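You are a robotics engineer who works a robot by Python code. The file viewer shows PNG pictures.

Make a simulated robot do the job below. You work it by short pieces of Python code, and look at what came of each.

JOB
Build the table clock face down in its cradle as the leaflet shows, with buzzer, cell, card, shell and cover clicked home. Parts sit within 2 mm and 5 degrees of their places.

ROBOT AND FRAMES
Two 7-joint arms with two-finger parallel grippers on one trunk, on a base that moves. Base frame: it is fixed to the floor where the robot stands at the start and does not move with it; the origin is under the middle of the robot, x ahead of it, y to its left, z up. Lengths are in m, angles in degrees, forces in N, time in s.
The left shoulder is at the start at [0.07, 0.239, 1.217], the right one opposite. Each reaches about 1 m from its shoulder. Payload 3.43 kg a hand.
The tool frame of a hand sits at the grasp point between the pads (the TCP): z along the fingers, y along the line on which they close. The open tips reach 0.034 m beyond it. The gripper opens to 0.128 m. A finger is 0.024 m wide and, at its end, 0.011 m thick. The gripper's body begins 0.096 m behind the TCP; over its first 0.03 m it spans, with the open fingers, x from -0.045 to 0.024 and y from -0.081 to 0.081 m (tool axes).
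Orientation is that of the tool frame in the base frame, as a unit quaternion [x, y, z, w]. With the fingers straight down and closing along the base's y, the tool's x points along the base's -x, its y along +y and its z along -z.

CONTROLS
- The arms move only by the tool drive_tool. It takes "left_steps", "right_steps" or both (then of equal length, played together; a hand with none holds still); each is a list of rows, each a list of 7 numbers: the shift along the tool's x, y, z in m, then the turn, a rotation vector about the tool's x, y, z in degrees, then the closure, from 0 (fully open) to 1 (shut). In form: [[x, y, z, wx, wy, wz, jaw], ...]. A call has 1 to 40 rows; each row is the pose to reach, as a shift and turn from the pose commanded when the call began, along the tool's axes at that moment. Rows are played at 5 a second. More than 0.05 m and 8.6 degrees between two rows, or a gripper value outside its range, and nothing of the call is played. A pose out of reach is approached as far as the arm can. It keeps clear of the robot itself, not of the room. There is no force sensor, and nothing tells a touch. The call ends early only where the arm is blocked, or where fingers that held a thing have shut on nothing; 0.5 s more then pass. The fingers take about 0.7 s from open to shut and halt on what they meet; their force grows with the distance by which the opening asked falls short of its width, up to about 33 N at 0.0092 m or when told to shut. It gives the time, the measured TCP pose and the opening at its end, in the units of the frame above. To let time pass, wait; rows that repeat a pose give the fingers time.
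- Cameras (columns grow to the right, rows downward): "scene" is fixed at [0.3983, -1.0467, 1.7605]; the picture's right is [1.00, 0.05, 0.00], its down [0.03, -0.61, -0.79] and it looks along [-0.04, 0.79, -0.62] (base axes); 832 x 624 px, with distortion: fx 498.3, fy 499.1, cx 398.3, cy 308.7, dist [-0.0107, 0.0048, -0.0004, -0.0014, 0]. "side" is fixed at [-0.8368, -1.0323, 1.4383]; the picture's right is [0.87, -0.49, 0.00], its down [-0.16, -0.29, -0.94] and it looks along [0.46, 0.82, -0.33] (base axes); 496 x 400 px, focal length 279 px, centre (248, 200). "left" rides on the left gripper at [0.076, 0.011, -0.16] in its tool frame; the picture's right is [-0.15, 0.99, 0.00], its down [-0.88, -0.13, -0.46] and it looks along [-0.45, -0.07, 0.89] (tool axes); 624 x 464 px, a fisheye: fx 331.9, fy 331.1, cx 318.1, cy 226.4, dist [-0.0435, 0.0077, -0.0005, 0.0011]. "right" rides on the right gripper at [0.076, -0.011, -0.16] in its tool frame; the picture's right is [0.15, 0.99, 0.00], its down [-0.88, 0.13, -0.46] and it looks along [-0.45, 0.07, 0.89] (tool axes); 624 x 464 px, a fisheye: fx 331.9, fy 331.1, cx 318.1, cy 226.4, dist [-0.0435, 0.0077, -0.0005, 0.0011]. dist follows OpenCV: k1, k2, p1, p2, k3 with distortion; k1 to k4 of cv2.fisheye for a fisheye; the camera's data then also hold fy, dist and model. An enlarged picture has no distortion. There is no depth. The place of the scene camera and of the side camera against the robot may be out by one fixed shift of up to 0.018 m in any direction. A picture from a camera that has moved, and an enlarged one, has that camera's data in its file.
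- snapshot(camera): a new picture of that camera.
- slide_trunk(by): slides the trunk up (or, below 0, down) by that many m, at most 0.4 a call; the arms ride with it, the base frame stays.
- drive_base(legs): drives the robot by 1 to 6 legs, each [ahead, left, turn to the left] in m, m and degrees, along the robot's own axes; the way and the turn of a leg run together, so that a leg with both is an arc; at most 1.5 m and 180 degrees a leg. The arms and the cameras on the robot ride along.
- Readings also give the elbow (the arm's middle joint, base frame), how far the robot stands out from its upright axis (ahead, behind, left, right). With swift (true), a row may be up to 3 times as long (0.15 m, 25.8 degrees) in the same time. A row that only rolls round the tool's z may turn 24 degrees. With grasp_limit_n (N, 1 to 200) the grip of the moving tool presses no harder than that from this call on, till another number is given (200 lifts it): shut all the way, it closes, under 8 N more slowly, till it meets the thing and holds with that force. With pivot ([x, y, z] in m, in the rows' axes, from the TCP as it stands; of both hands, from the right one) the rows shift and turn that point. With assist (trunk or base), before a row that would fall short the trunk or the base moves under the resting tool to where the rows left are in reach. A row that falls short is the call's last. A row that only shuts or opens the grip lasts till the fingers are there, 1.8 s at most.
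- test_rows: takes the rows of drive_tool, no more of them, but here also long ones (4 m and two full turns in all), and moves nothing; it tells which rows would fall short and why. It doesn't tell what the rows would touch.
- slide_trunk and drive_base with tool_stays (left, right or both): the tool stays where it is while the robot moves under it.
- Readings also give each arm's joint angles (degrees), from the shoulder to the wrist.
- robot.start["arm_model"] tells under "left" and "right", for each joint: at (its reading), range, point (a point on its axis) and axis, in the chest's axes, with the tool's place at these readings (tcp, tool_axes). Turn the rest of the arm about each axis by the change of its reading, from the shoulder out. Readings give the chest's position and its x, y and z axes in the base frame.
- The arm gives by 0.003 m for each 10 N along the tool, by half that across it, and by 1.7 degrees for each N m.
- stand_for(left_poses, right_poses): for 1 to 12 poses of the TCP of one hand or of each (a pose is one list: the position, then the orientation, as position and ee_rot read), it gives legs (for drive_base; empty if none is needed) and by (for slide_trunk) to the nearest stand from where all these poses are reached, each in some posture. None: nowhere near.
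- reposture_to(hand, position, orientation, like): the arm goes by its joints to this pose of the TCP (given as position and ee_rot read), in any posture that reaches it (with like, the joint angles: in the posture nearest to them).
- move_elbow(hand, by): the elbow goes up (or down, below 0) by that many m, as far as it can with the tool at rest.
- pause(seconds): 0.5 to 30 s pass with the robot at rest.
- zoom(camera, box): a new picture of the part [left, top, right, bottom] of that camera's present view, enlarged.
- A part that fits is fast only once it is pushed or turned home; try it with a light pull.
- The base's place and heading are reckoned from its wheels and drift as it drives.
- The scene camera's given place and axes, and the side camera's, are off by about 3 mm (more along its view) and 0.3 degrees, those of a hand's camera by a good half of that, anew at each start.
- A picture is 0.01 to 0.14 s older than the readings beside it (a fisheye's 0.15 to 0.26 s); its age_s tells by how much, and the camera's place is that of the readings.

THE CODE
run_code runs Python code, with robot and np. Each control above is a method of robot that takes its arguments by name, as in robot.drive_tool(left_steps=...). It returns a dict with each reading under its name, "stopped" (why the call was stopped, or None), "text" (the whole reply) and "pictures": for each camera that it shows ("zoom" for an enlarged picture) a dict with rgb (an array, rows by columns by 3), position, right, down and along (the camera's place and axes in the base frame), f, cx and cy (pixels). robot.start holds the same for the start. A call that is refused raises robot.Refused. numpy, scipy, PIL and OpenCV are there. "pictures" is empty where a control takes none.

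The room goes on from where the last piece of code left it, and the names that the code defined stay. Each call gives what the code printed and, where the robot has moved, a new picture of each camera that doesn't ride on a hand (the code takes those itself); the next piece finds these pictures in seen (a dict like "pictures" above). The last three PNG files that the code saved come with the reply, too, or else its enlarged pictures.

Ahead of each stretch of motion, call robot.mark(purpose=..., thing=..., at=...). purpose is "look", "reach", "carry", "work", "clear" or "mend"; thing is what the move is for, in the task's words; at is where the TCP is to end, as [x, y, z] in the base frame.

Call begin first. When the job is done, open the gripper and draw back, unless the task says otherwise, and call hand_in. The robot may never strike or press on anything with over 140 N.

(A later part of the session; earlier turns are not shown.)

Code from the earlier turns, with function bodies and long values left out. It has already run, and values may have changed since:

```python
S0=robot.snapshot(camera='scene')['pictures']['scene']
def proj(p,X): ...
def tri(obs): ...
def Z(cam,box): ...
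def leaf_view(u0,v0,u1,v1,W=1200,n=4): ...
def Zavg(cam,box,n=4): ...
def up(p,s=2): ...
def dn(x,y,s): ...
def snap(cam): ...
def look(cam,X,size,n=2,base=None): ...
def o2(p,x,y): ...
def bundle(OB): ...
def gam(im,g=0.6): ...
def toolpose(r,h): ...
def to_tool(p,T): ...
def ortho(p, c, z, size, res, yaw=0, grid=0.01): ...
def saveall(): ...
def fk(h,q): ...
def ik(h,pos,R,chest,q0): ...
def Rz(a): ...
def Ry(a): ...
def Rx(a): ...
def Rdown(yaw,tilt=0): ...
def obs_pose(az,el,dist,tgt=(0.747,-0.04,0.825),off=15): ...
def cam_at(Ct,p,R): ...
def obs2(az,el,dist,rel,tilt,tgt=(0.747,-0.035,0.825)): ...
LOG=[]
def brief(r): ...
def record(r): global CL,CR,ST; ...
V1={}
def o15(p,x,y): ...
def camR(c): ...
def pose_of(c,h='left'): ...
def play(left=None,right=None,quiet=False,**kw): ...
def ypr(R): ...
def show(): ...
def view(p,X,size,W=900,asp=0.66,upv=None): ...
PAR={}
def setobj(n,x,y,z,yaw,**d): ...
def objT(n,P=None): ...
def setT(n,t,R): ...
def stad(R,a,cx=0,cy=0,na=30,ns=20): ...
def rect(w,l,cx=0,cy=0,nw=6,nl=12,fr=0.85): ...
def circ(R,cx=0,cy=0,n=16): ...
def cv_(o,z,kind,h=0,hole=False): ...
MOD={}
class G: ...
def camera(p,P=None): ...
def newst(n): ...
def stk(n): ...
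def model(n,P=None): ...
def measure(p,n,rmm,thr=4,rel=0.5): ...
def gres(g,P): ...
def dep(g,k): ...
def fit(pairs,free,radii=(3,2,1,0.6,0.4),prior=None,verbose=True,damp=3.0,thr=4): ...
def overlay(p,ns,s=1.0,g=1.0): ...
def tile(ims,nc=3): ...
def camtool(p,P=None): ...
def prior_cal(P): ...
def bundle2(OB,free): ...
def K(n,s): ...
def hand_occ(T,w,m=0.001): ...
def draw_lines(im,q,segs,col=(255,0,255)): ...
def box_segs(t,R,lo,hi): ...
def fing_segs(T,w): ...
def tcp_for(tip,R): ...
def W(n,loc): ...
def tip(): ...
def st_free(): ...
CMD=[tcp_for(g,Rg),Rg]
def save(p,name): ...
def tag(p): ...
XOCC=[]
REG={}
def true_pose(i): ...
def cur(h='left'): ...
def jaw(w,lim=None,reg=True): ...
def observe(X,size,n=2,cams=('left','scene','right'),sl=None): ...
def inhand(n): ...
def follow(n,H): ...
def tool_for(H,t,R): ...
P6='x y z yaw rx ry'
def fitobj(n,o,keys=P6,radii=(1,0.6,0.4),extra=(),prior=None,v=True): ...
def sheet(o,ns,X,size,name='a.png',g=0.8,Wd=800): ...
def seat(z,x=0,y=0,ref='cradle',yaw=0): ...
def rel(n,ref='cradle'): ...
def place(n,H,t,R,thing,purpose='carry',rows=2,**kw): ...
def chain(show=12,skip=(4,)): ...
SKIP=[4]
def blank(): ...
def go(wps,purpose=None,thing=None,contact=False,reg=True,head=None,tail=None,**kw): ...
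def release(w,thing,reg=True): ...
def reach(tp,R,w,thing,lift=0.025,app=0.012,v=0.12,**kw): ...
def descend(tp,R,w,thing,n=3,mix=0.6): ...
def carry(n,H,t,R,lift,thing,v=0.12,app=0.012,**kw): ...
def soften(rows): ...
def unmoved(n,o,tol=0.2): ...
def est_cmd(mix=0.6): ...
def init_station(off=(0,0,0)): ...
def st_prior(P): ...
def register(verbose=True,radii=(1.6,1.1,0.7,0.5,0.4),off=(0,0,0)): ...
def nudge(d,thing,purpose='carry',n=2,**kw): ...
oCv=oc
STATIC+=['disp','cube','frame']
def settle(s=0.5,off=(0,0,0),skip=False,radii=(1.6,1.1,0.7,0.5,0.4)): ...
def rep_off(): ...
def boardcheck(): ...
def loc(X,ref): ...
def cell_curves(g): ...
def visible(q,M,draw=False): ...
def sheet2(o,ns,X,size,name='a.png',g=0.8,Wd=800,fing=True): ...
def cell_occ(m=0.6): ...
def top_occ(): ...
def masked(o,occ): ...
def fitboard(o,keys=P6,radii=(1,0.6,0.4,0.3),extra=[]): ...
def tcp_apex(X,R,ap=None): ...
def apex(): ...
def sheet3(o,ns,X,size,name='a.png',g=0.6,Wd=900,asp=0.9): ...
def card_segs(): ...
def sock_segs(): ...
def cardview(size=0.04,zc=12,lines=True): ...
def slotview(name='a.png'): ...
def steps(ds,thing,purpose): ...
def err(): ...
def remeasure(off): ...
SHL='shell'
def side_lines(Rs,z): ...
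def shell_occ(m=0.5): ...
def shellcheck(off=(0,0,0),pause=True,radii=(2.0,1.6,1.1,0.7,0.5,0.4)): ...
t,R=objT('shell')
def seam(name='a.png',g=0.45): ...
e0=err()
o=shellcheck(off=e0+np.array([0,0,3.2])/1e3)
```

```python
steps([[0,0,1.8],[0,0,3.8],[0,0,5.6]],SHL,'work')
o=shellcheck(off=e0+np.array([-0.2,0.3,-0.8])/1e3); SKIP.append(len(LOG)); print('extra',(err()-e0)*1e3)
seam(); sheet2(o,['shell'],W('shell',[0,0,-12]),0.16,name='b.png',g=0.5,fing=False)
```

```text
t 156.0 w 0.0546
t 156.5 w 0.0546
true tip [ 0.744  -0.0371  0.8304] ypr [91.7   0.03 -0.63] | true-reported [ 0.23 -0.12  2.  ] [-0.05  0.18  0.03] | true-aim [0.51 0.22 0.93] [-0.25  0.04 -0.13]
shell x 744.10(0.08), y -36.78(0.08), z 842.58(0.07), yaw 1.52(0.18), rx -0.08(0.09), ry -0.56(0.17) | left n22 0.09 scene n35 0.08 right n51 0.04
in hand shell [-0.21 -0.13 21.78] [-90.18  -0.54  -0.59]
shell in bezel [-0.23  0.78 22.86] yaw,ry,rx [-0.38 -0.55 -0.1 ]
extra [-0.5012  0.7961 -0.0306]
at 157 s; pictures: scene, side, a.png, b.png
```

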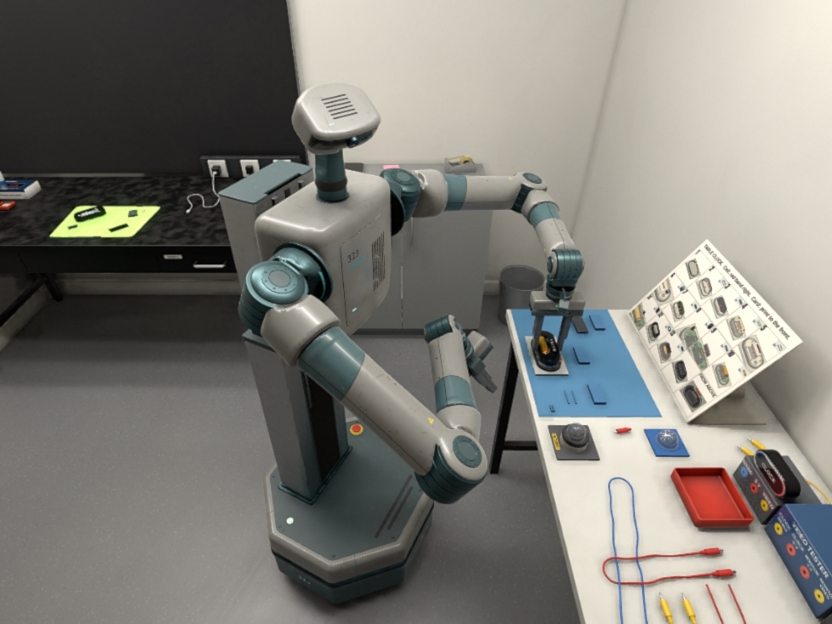

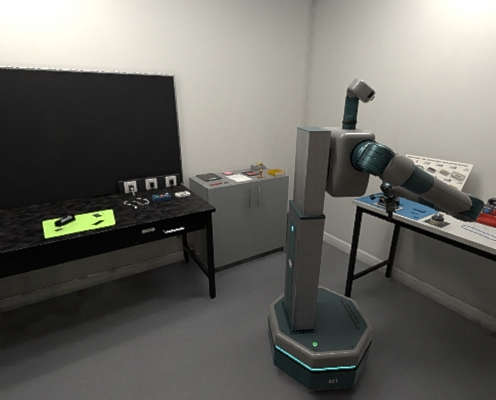

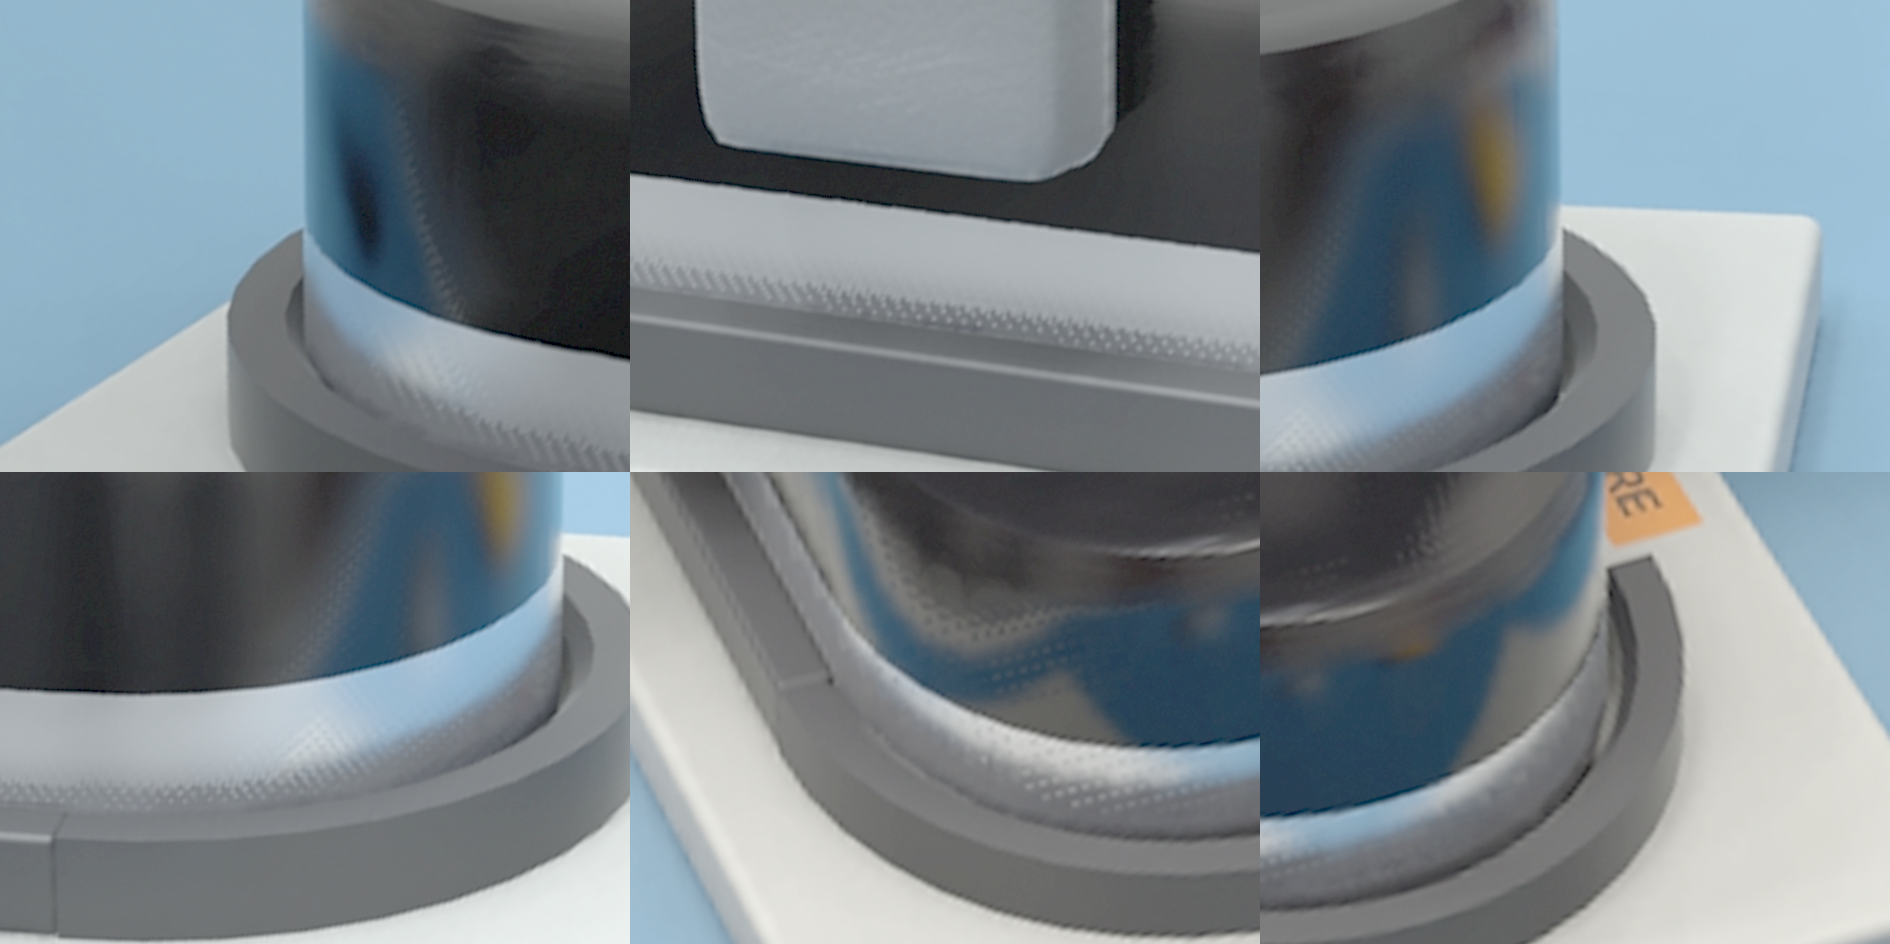

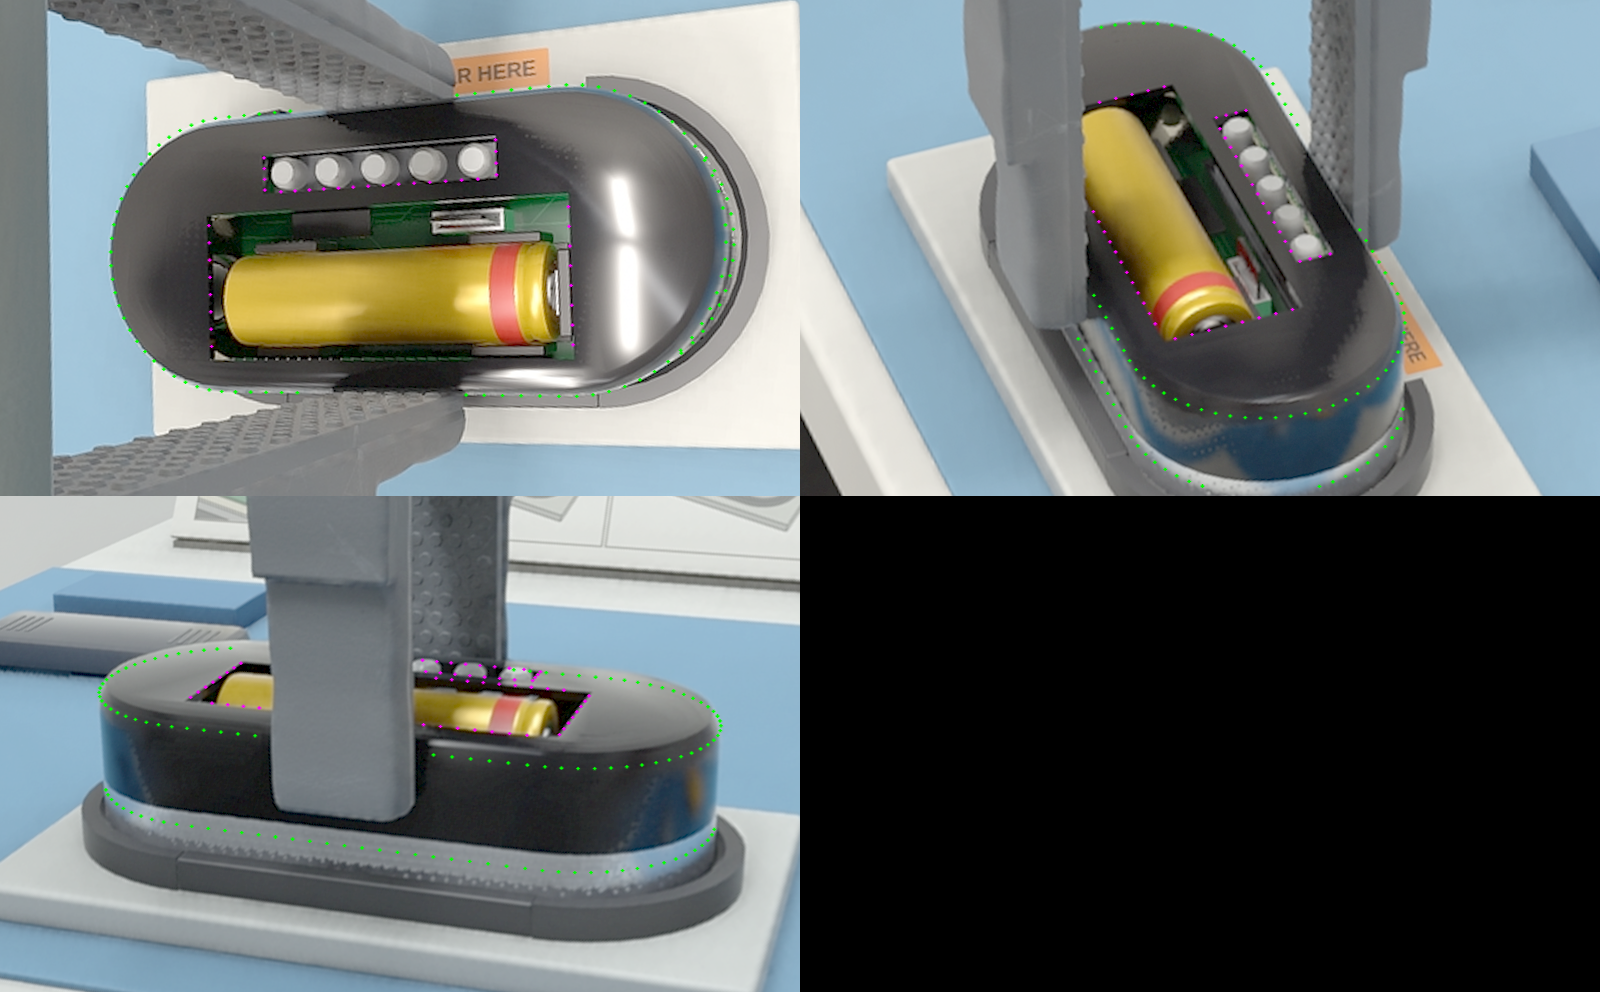

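```python
steps([[0.2,-0.35,-1.4],[0.25,-0.45,-3.1]],SHL,'work')
release(0.066,SHL,reg=False)
setT('shell',*seat(32.05,0,0,yaw=-0.4)); XOCC[:]=shell_occ(); register(False,(2,1.6,1.1,0.7,0.5,0.4),off=np.array([0.6,0,1.0])/1e3); XOCC[:]=[]
o=observe(W('shell',[0,0,-12]),0.17,n=3); fitobj('shell',masked(o,cell_occ()),P6); rel('shell')
ocv=observe(np.array([0.868,0.097,0.806]),0.11,n=5,cams=('scene','right'))
ims=[]
PCV=[ocv['scene'],ocv['right']]+[oCv['left'] if isinstance(oCv,dict) and 'left' in oCv else oCv]+[V1['cover']]
for p in PCV:
    ims.append(gam(view(p,[0.868,0.097,0.806],0.11,940,0.62,upv=[0,0,1])['rgb'],0.45))
save(tile(ims,2),'a.png'); save(np.zeros((8,8,3),np.uint8),'b.png')
print([ (p.get('st'),camera(p)['position'].round(3)) for p in PCV])
```

```text
t 157.3 w 0.0546
t 157.8 w 0.066
true tip [ 0.7428 -0.0374  0.8277] ypr [91.76  0.24 -0.41] | true-reported [-1.43 -0.68  0.63] [-0.01  0.2  -0.07] | true-aim [-0.89  0.41  1.35] [-0.04  0.25 -0.07]
shell x 744.25(0.07), y -37.17(0.08), z 839.87(0.07), yaw 1.81(0.18), rx 0.28(0.10), ry -0.16(0.17) | left n22 0.06 scene n37 0.07 right n43 0.05
shell in cradle [-0.18  0.18 32.03] yaw,ry,rx [-0.31 -0.17  0.28]
[('scene', array([ 0.4  , -1.06 ,  1.752])), ('r119', array([ 0.437, -0.149,  0.941])), ('l44', array([0.921, 0.035, 1.013])), ('L1', array([ 0.823, -0.145,  1.219]))]
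at 158 s; pictures: scene, side, a.png, b.png
```

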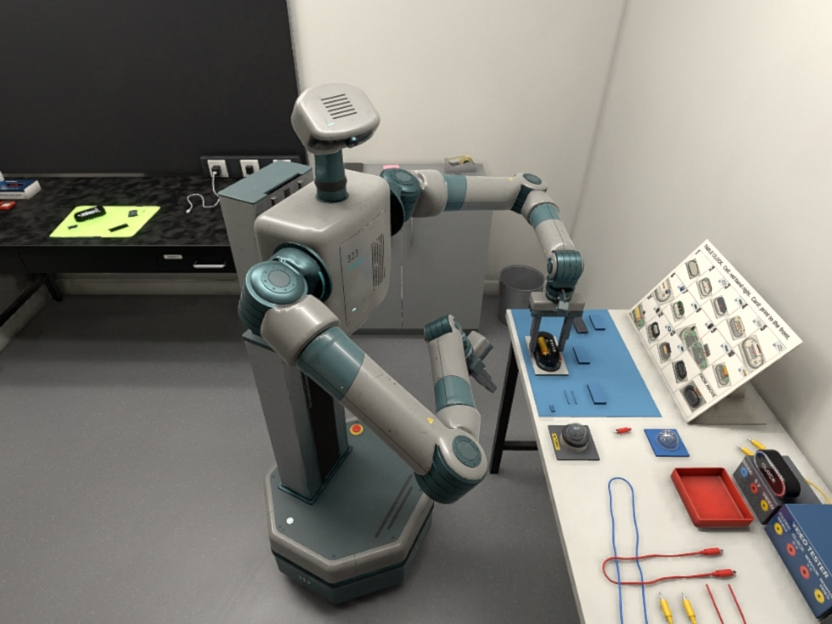

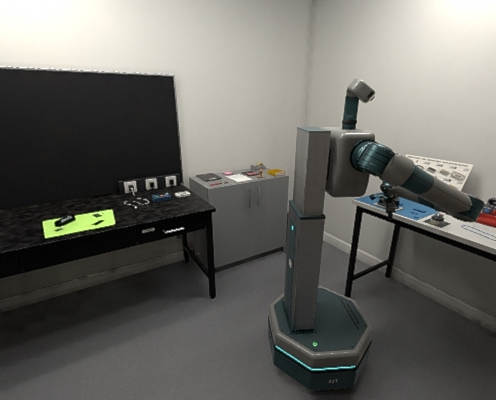

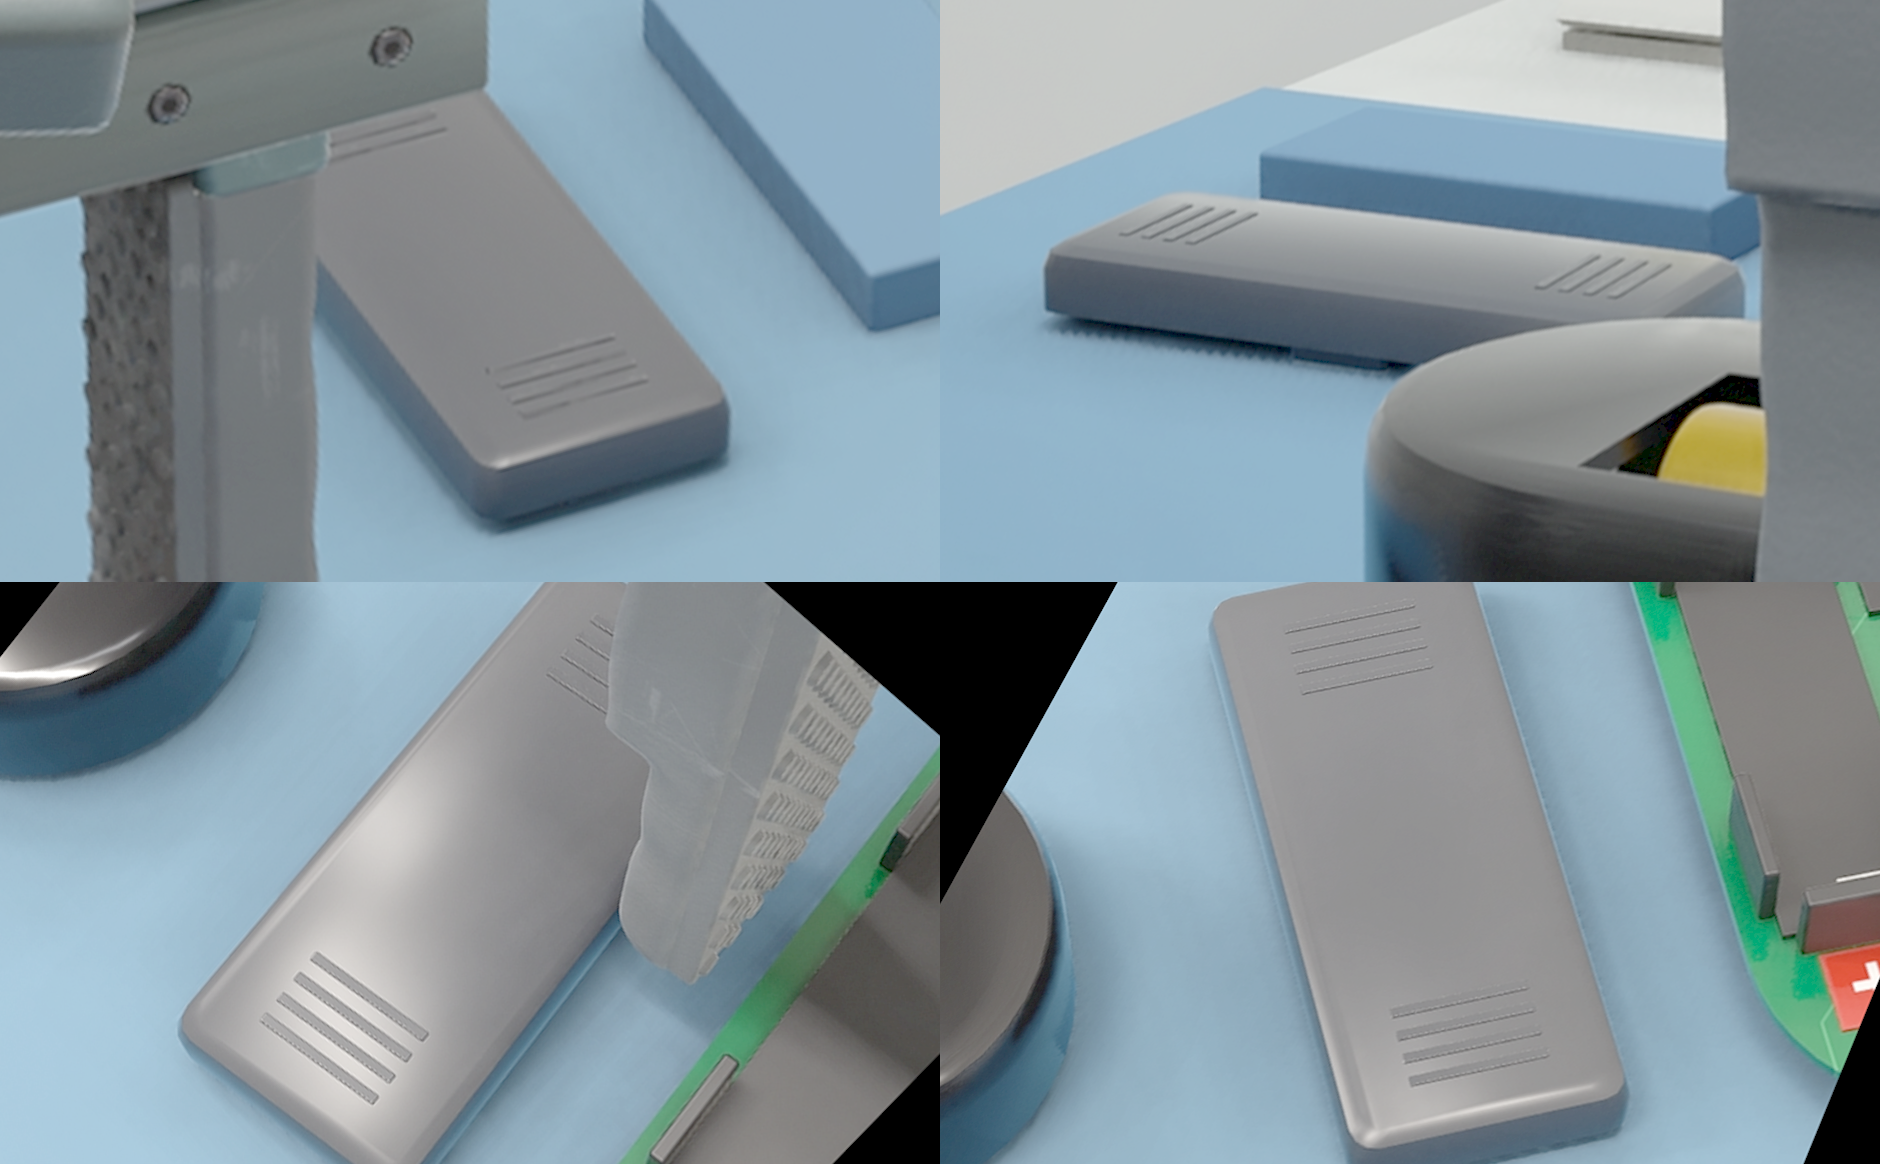

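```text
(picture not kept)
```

```python
def cover_curves(g):
    out=[cv_(rect(g.w,g.l,0,0,10,24,0.78),-g.c,4),cv_(rect(g.w,g.l,0,0,10,24,0.78),-g.H,5)]
    th=(np.arange(72)+.5)/72*2*np.pi; n=np.c_[np.cos(th),np.sin(th),0*th]; r=g.r
    c=np.c_[np.sign(n[:,0])*(g.w/2-r),np.sign(n[:,1])*(g.l/2-r),0*th]
    for z in (-2.5,-3.5,-4.5,-5.5): out.append(np.c_[c+n*r+[0,0,z],n,np.full(72,7),np.zeros(72),np.tile([0,0,1],(72,1))])
    for s in (1,-1):
        for k in range(4):
            out.append(cv_(rect(16,1.2,0,s*(g.y0+3*k),2,2,1),0.2,9))
    return out
MOD['cover']=cover_curves
PAR.update({'cover.x':867.5,'cover.y':96.,'cover.z':809.8,'cover.yaw':2.1,'cover.w':32.,'cover.l':77.,'cover.H':7.,'cover.c':1.5,'cover.r':3.,'cover.y0':22.})
def pk(p,uv):
    v=view(p,[0.868,0.097,0.806],0.11,940,0.62,upv=[0,0,1]); d=v['along']+(uv[0]-v['cx'])/v['f']*v['right']+(uv[1]-v['cy'])/v['f']*v['down']; return v['position'],d/np.linalg.norm(d)
def inter(rs):
    A=sum(np.eye(3)-np.outer(d,d) for _,d in rs); b=sum((np.eye(3)-np.outer(d,d))@p for p,d in rs); X=np.linalg.solve(A,b); return X,[round(np.linalg.norm(np.cross(X-p,d))*1e3,2) for p,d in rs]
A1=inter([pk(PCV[0],(520,415)),pk(PCV[1],(1616-940,297)),pk(PCV[2],(262,1018-582)),pk(PCV[3],(1410-940,1082-582))])
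A2=inter([pk(PCV[0],(647,382)),pk(PCV[1],(1667-940,265)),pk(PCV[2],(376,1100-582)),pk(PCV[3],(1549-940,1056-582))])
A3=inter([pk(PCV[1],(1122-940,235)),pk(PCV[3],(1285-940,629-582))])
A4=inter([pk(PCV[1],(1187-940,206)),pk(PCV[3],(1414-940,602-582))])
for a in (A1,A2,A3,A4): print((a[0]*1e3).round(2),a[1])
c=np.mean([a[0] for a in (A1,A2,A3,A4)],0)*1e3; PAR['cover.x'],PAR['cover.y']=c[:2]; PAR['cover.z']=c[2]-0.2
PAR['cover.y0']=np.linalg.norm(A3[0]+A4[0]-A1[0]-A2[0])/4*1e3-9; print(c,PAR['cover.y0'])
PC=[PCV[0],dict(PCV[1],occ=PCV[1]['occ']+shell_occ()),PCV[2],PCV[3]]
fit([(p,'cover') for p in PC],K('cover','x y yaw w l H'),radii=(1.5,1,0.6,0.4))
ims=[]
for p in PC:
    v=view(p,[0.868,0.097,0.806],0.11,940,0.62,upv=[0,0,1]); v['occ']=p.get('occ',[]); ims.append(overlay(v,['cover'],1,0.45))
save(tile(ims,2),'a.png')
```

```text
[862.55  67.43 810.52] [np.float64(0.3), np.float64(0.21), np.float64(0.18), np.float64(0.04)]
[878.52  68.5  810.15] [np.float64(0.24), np.float64(0.4), np.float64(0.22), np.float64(0.39)]
[858.88 130.95 810.35] [np.float64(0.22), np.float64(0.22)]
[874.85 132.01 810.28] [np.float64(0.18), np.float64(0.18)]
[868.6988  99.7228 810.3235] 22.80910778683734
scene/cover n21 0.39 | r119/cover n19 0.01 | l44/cover n28 0.01 | L1/cover n32 0.01
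cover.x 868.60(0.02), cover.y 99.81(0.06), cover.yaw 3.38(0.06), cover.w 32.10(0.04), cover.l 78.38(0.12), cover.H 7.87(0.05)
at 158 s; pictures: a.png
```

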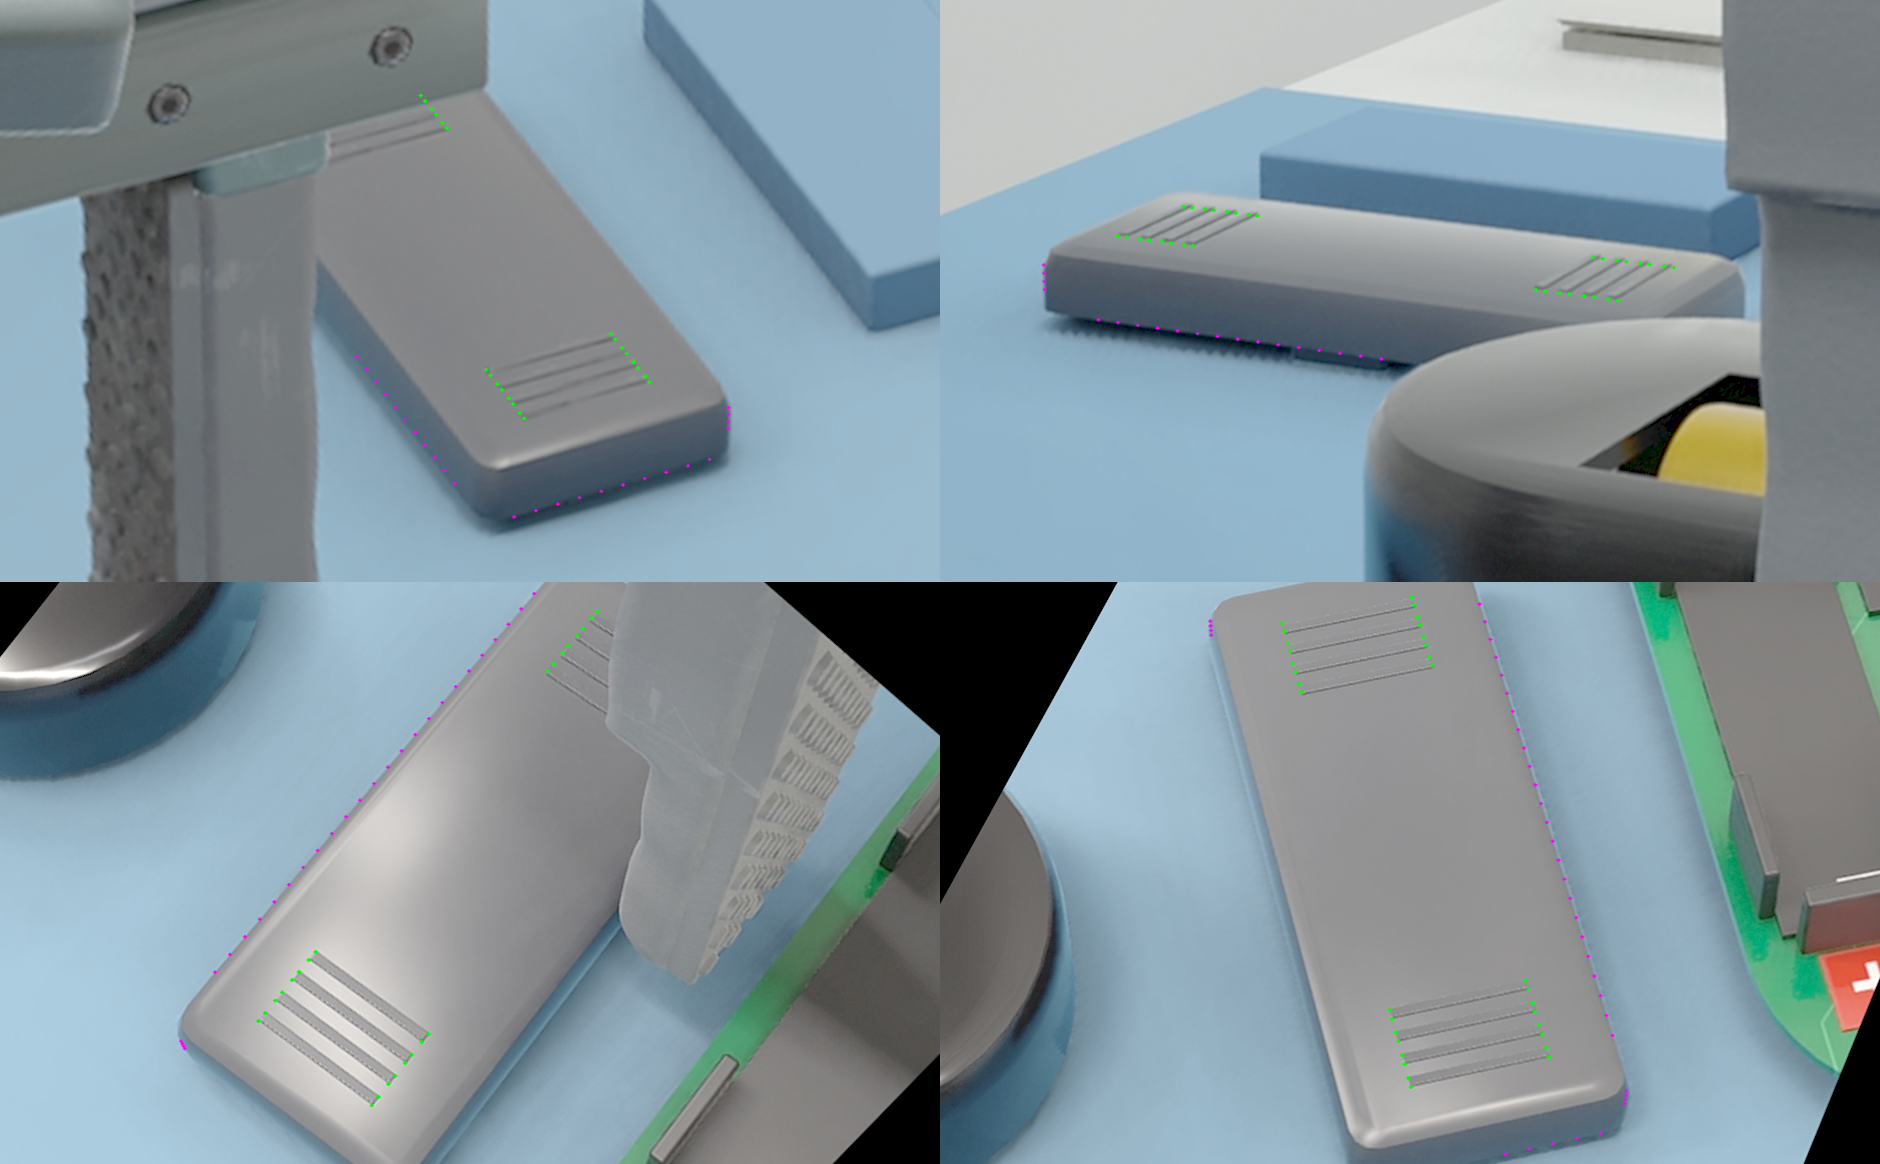

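```python
CV='cover'; PAR['cover.z']=810.2; PAR['cover.H']=7.95; PAR['cover.l']=78.1; PAR['cover.w']=32.05
STATIC.append('shell')
Rg=Rdown(93.4)
est_cmd(0.0); CMD[0]=CMD[0]+np.array([0.001,0,0]); p0,R0_=CMD
p1=tcp_for(W('cover',[0,0,5.5]),Rg); zt=p0[2]+0.027
pm=p0+0.55*(p1-p0)
go([([p0[0],p0[1],zt],R0_,None),([pm[0],pm[1],zt],Rg,0.055),(p1+[0,0,0.016],Rg,0.044),(p1,Rg,0.044)],'reach',CV,contact=True,v=0.12,blend=0.012,reg=False)
STATIC.append('cover')
settle(radii=(3,2.0,1.6,1.1,0.7,0.5,0.4))
o=observe(W('cover',[0,0,-4]),0.12,n=3)
print(unmoved('cover',o), loc(tip(),'cover'))
sheet2(o,['cover'],W('cover',[0,0,-2]),0.12,g=0.5)
save(tile([overlay(p,[n],1,0.8) for p,n in REG[len(LOG)]],3),'b.png')
```

```text
t 161.1 rows 13 w 0.0435 j [69.2, 67.1, -81.6, 98.4, -100.1, 80.3, -30.5]
t 161.6 w 0.0435
true tip [0.8689 0.0994 0.8151] ypr [93.23 -0.17  0.08] | true-reported [-1.72 -0.72  1.08] [0.   0.04 0.04] | true-aim [ 0.29 -0.41 -0.58] [ 0.08 -0.17 -0.17]
check cover 0.15 18 26
True [ 0.2702 -0.4223  4.9162]
at 162 s; pictures: scene, side, a.png, b.png
```

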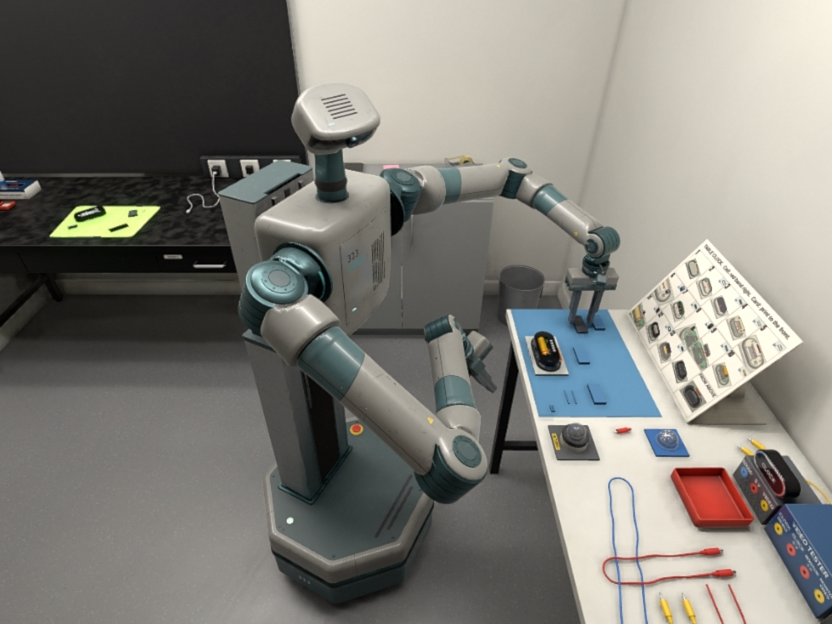

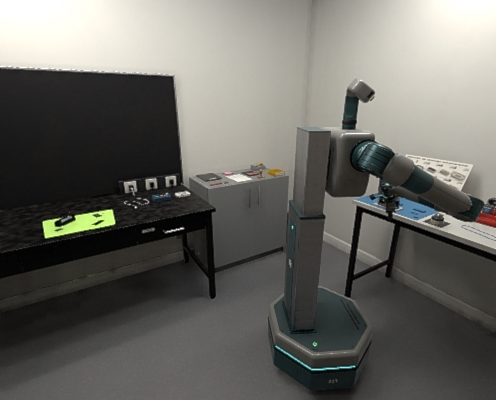

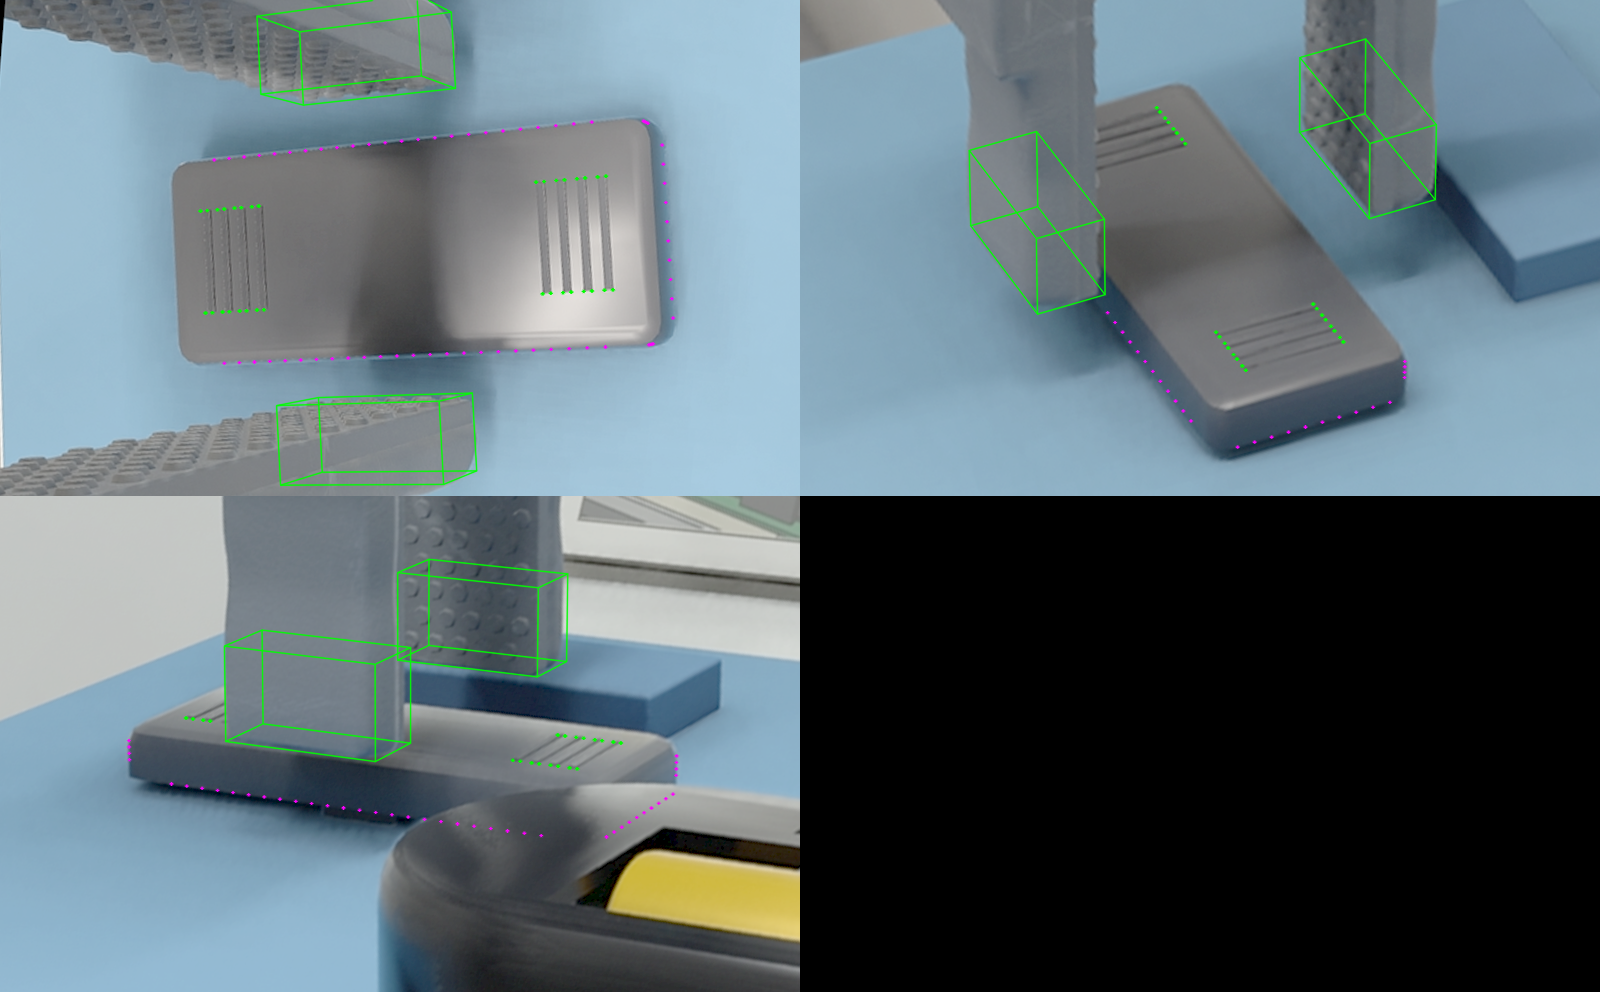

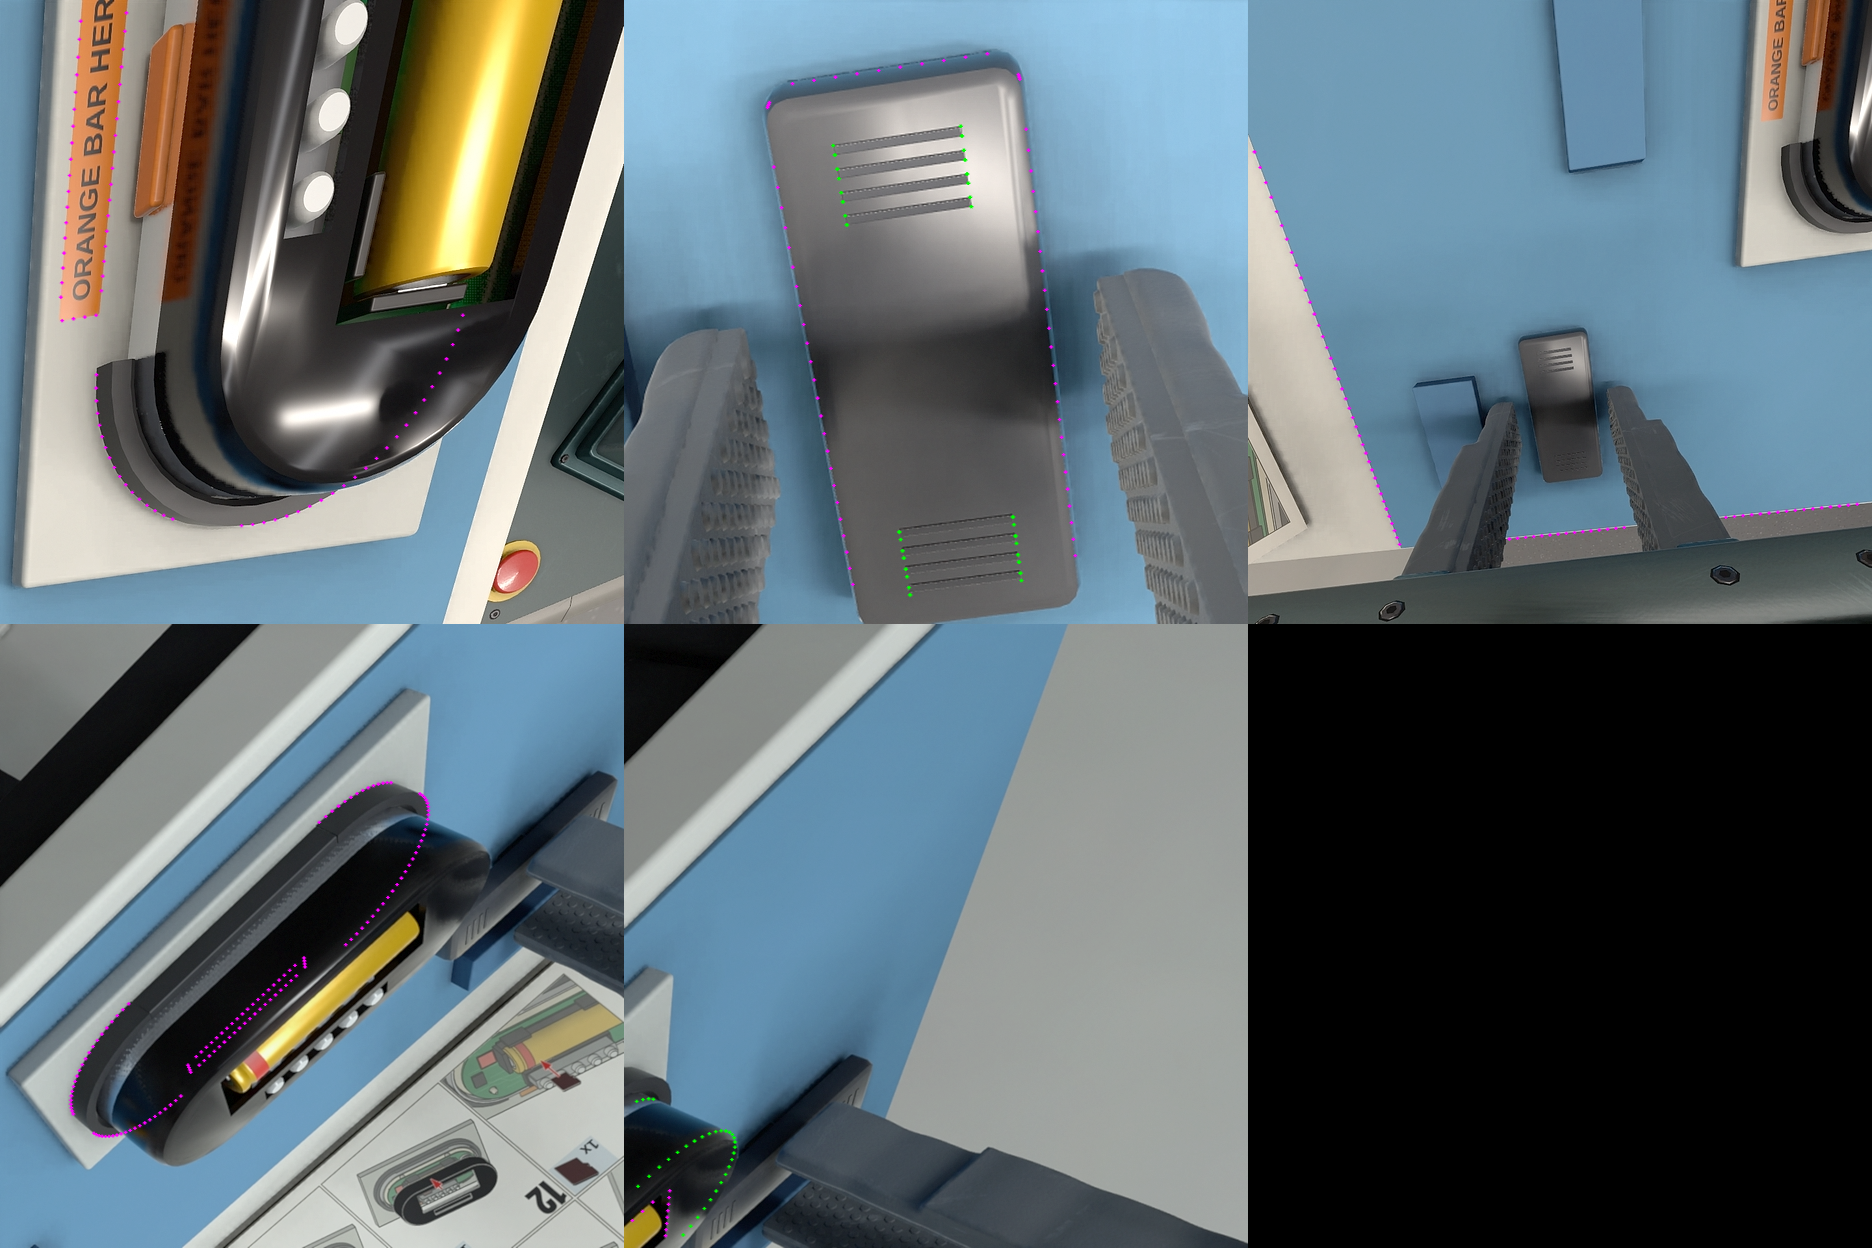

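```python
osh=observe(W('shell',[0,0,0]),0.13,n=3); fitobj('shell',masked(osh,cell_occ()),'x y z yaw'); rel('shell')
descend(W('cover',[0,0,-4.7]),Rg,0.040,CV,n=3,mix=0.0)
print(loc(tip(),'cover'))
o=observe(W('cover',[0,0,-4]),0.12,n=2)
sheet2(o,['cover'],W('cover',[0,0,-2]),0.07,g=0.5); save(np.zeros((8,8,3),np.uint8),'b.png')
```

```text
shell x 744.04(0.04), y -37.06(0.06), z 839.85(0.04), yaw 2.01(0.11) | left n57 0.13 scene n53 0.06 right n68 0.08
shell in cradle [-0.39  0.3  32.01] yaw,ry,rx [-0.11 -0.17  0.28]
t 162.7 rows 3 w 0.0406 j [68.2, 66.8, -81.8, 97.8, -100.4, 79.4, -30.2]
true tip [0.8687 0.0996 0.8053] ypr [93.71  0.01  0.07] | true-reported [-1.31 -0.59 -0.24] [ 0.01  0.13 -0.01] | true-aim [ 0.15 -0.25 -0.24] [0.07 0.01 0.31]
[ 0.1316 -0.2619 -4.9375]
at 163 s; pictures: scene, side, a.png, b.png
```

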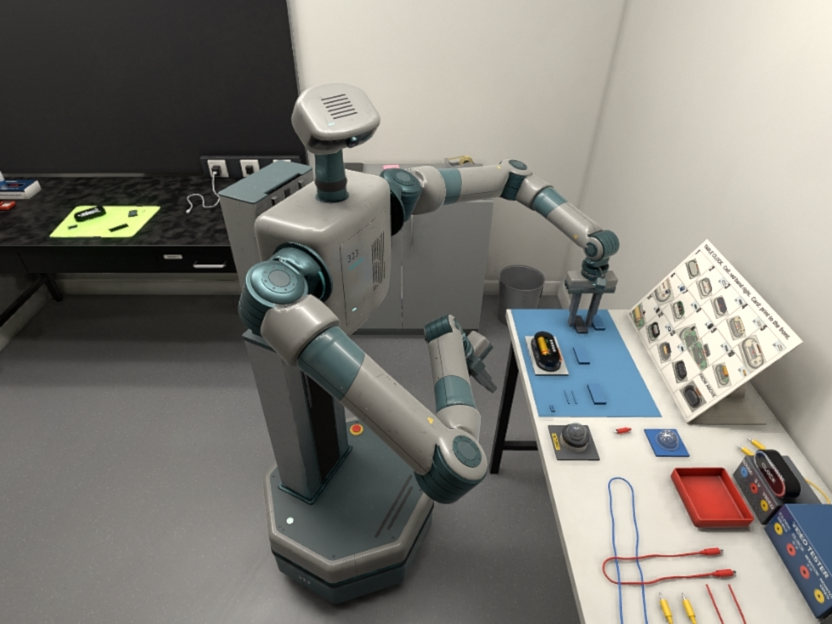

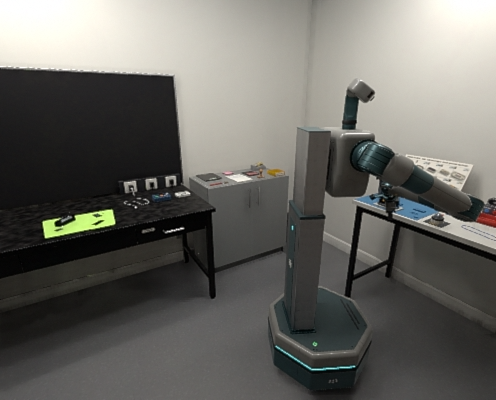

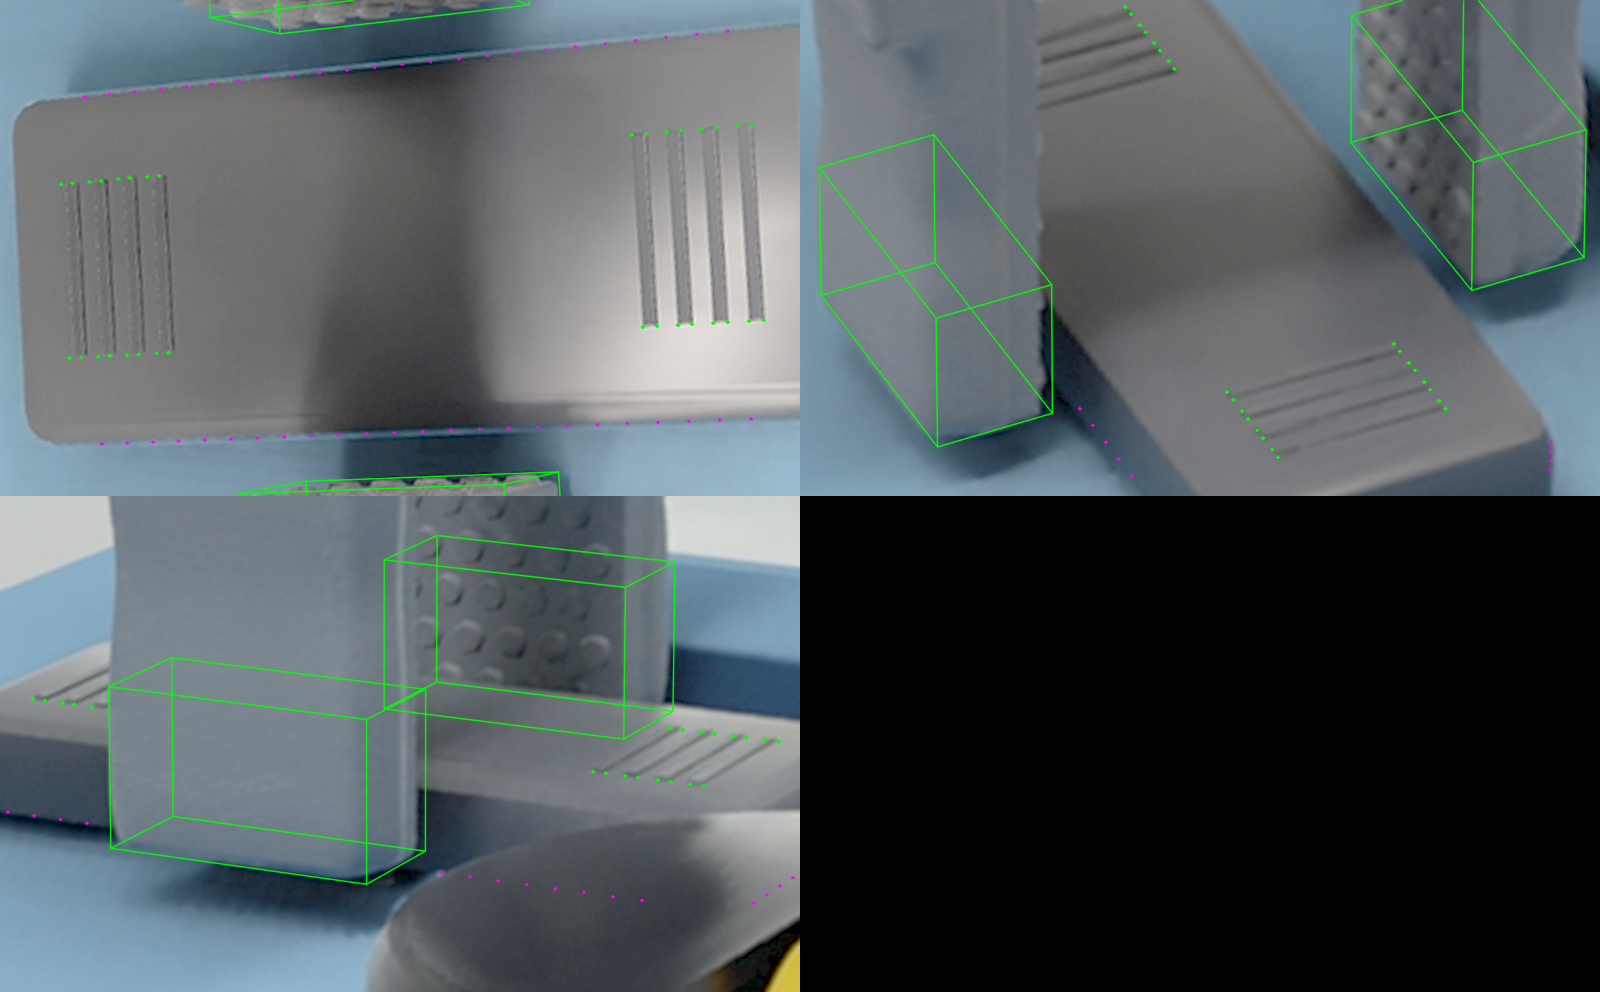

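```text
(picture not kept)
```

```python
STATIC.remove('cover')
jaw(0,18)
o=observe(W('cover',[0,0,-4]),0.12,n=3); om=masked(o,shell_occ())
z0=dict((k,PAR['cover.'+k]) for k in 'x y z yaw'.split())
fitobj('cover',om,'x y yaw'); HV=inhand('cover'); print(loc(tip(),'cover'))
sheet2(om,['cover'],W('cover',[0,0,-2]),0.10,g=0.5)
```

```text
t 163.8 w 0.0323
true tip [0.8691 0.0995 0.805 ] ypr [93.8   0.09  0.04] | true-reported [ 0.7  -1.07 -0.11] [ 0.08 -0.01  0.06] | true-aim [ 0.53 -0.29 -0.48] [0.04 0.09 0.4 ]
cover x 869.03(0.07), y 98.86(0.08), yaw 3.53(0.08) | left n51 0.05 scene n12 0.29 right n8 0.05
in hand cover [ 0.64  0.17 28.81] [-90.27   0.04  -0.1 ]
[ 0.157   0.6456 -5.1852]
at 164 s; pictures: scene, side, a.png
```

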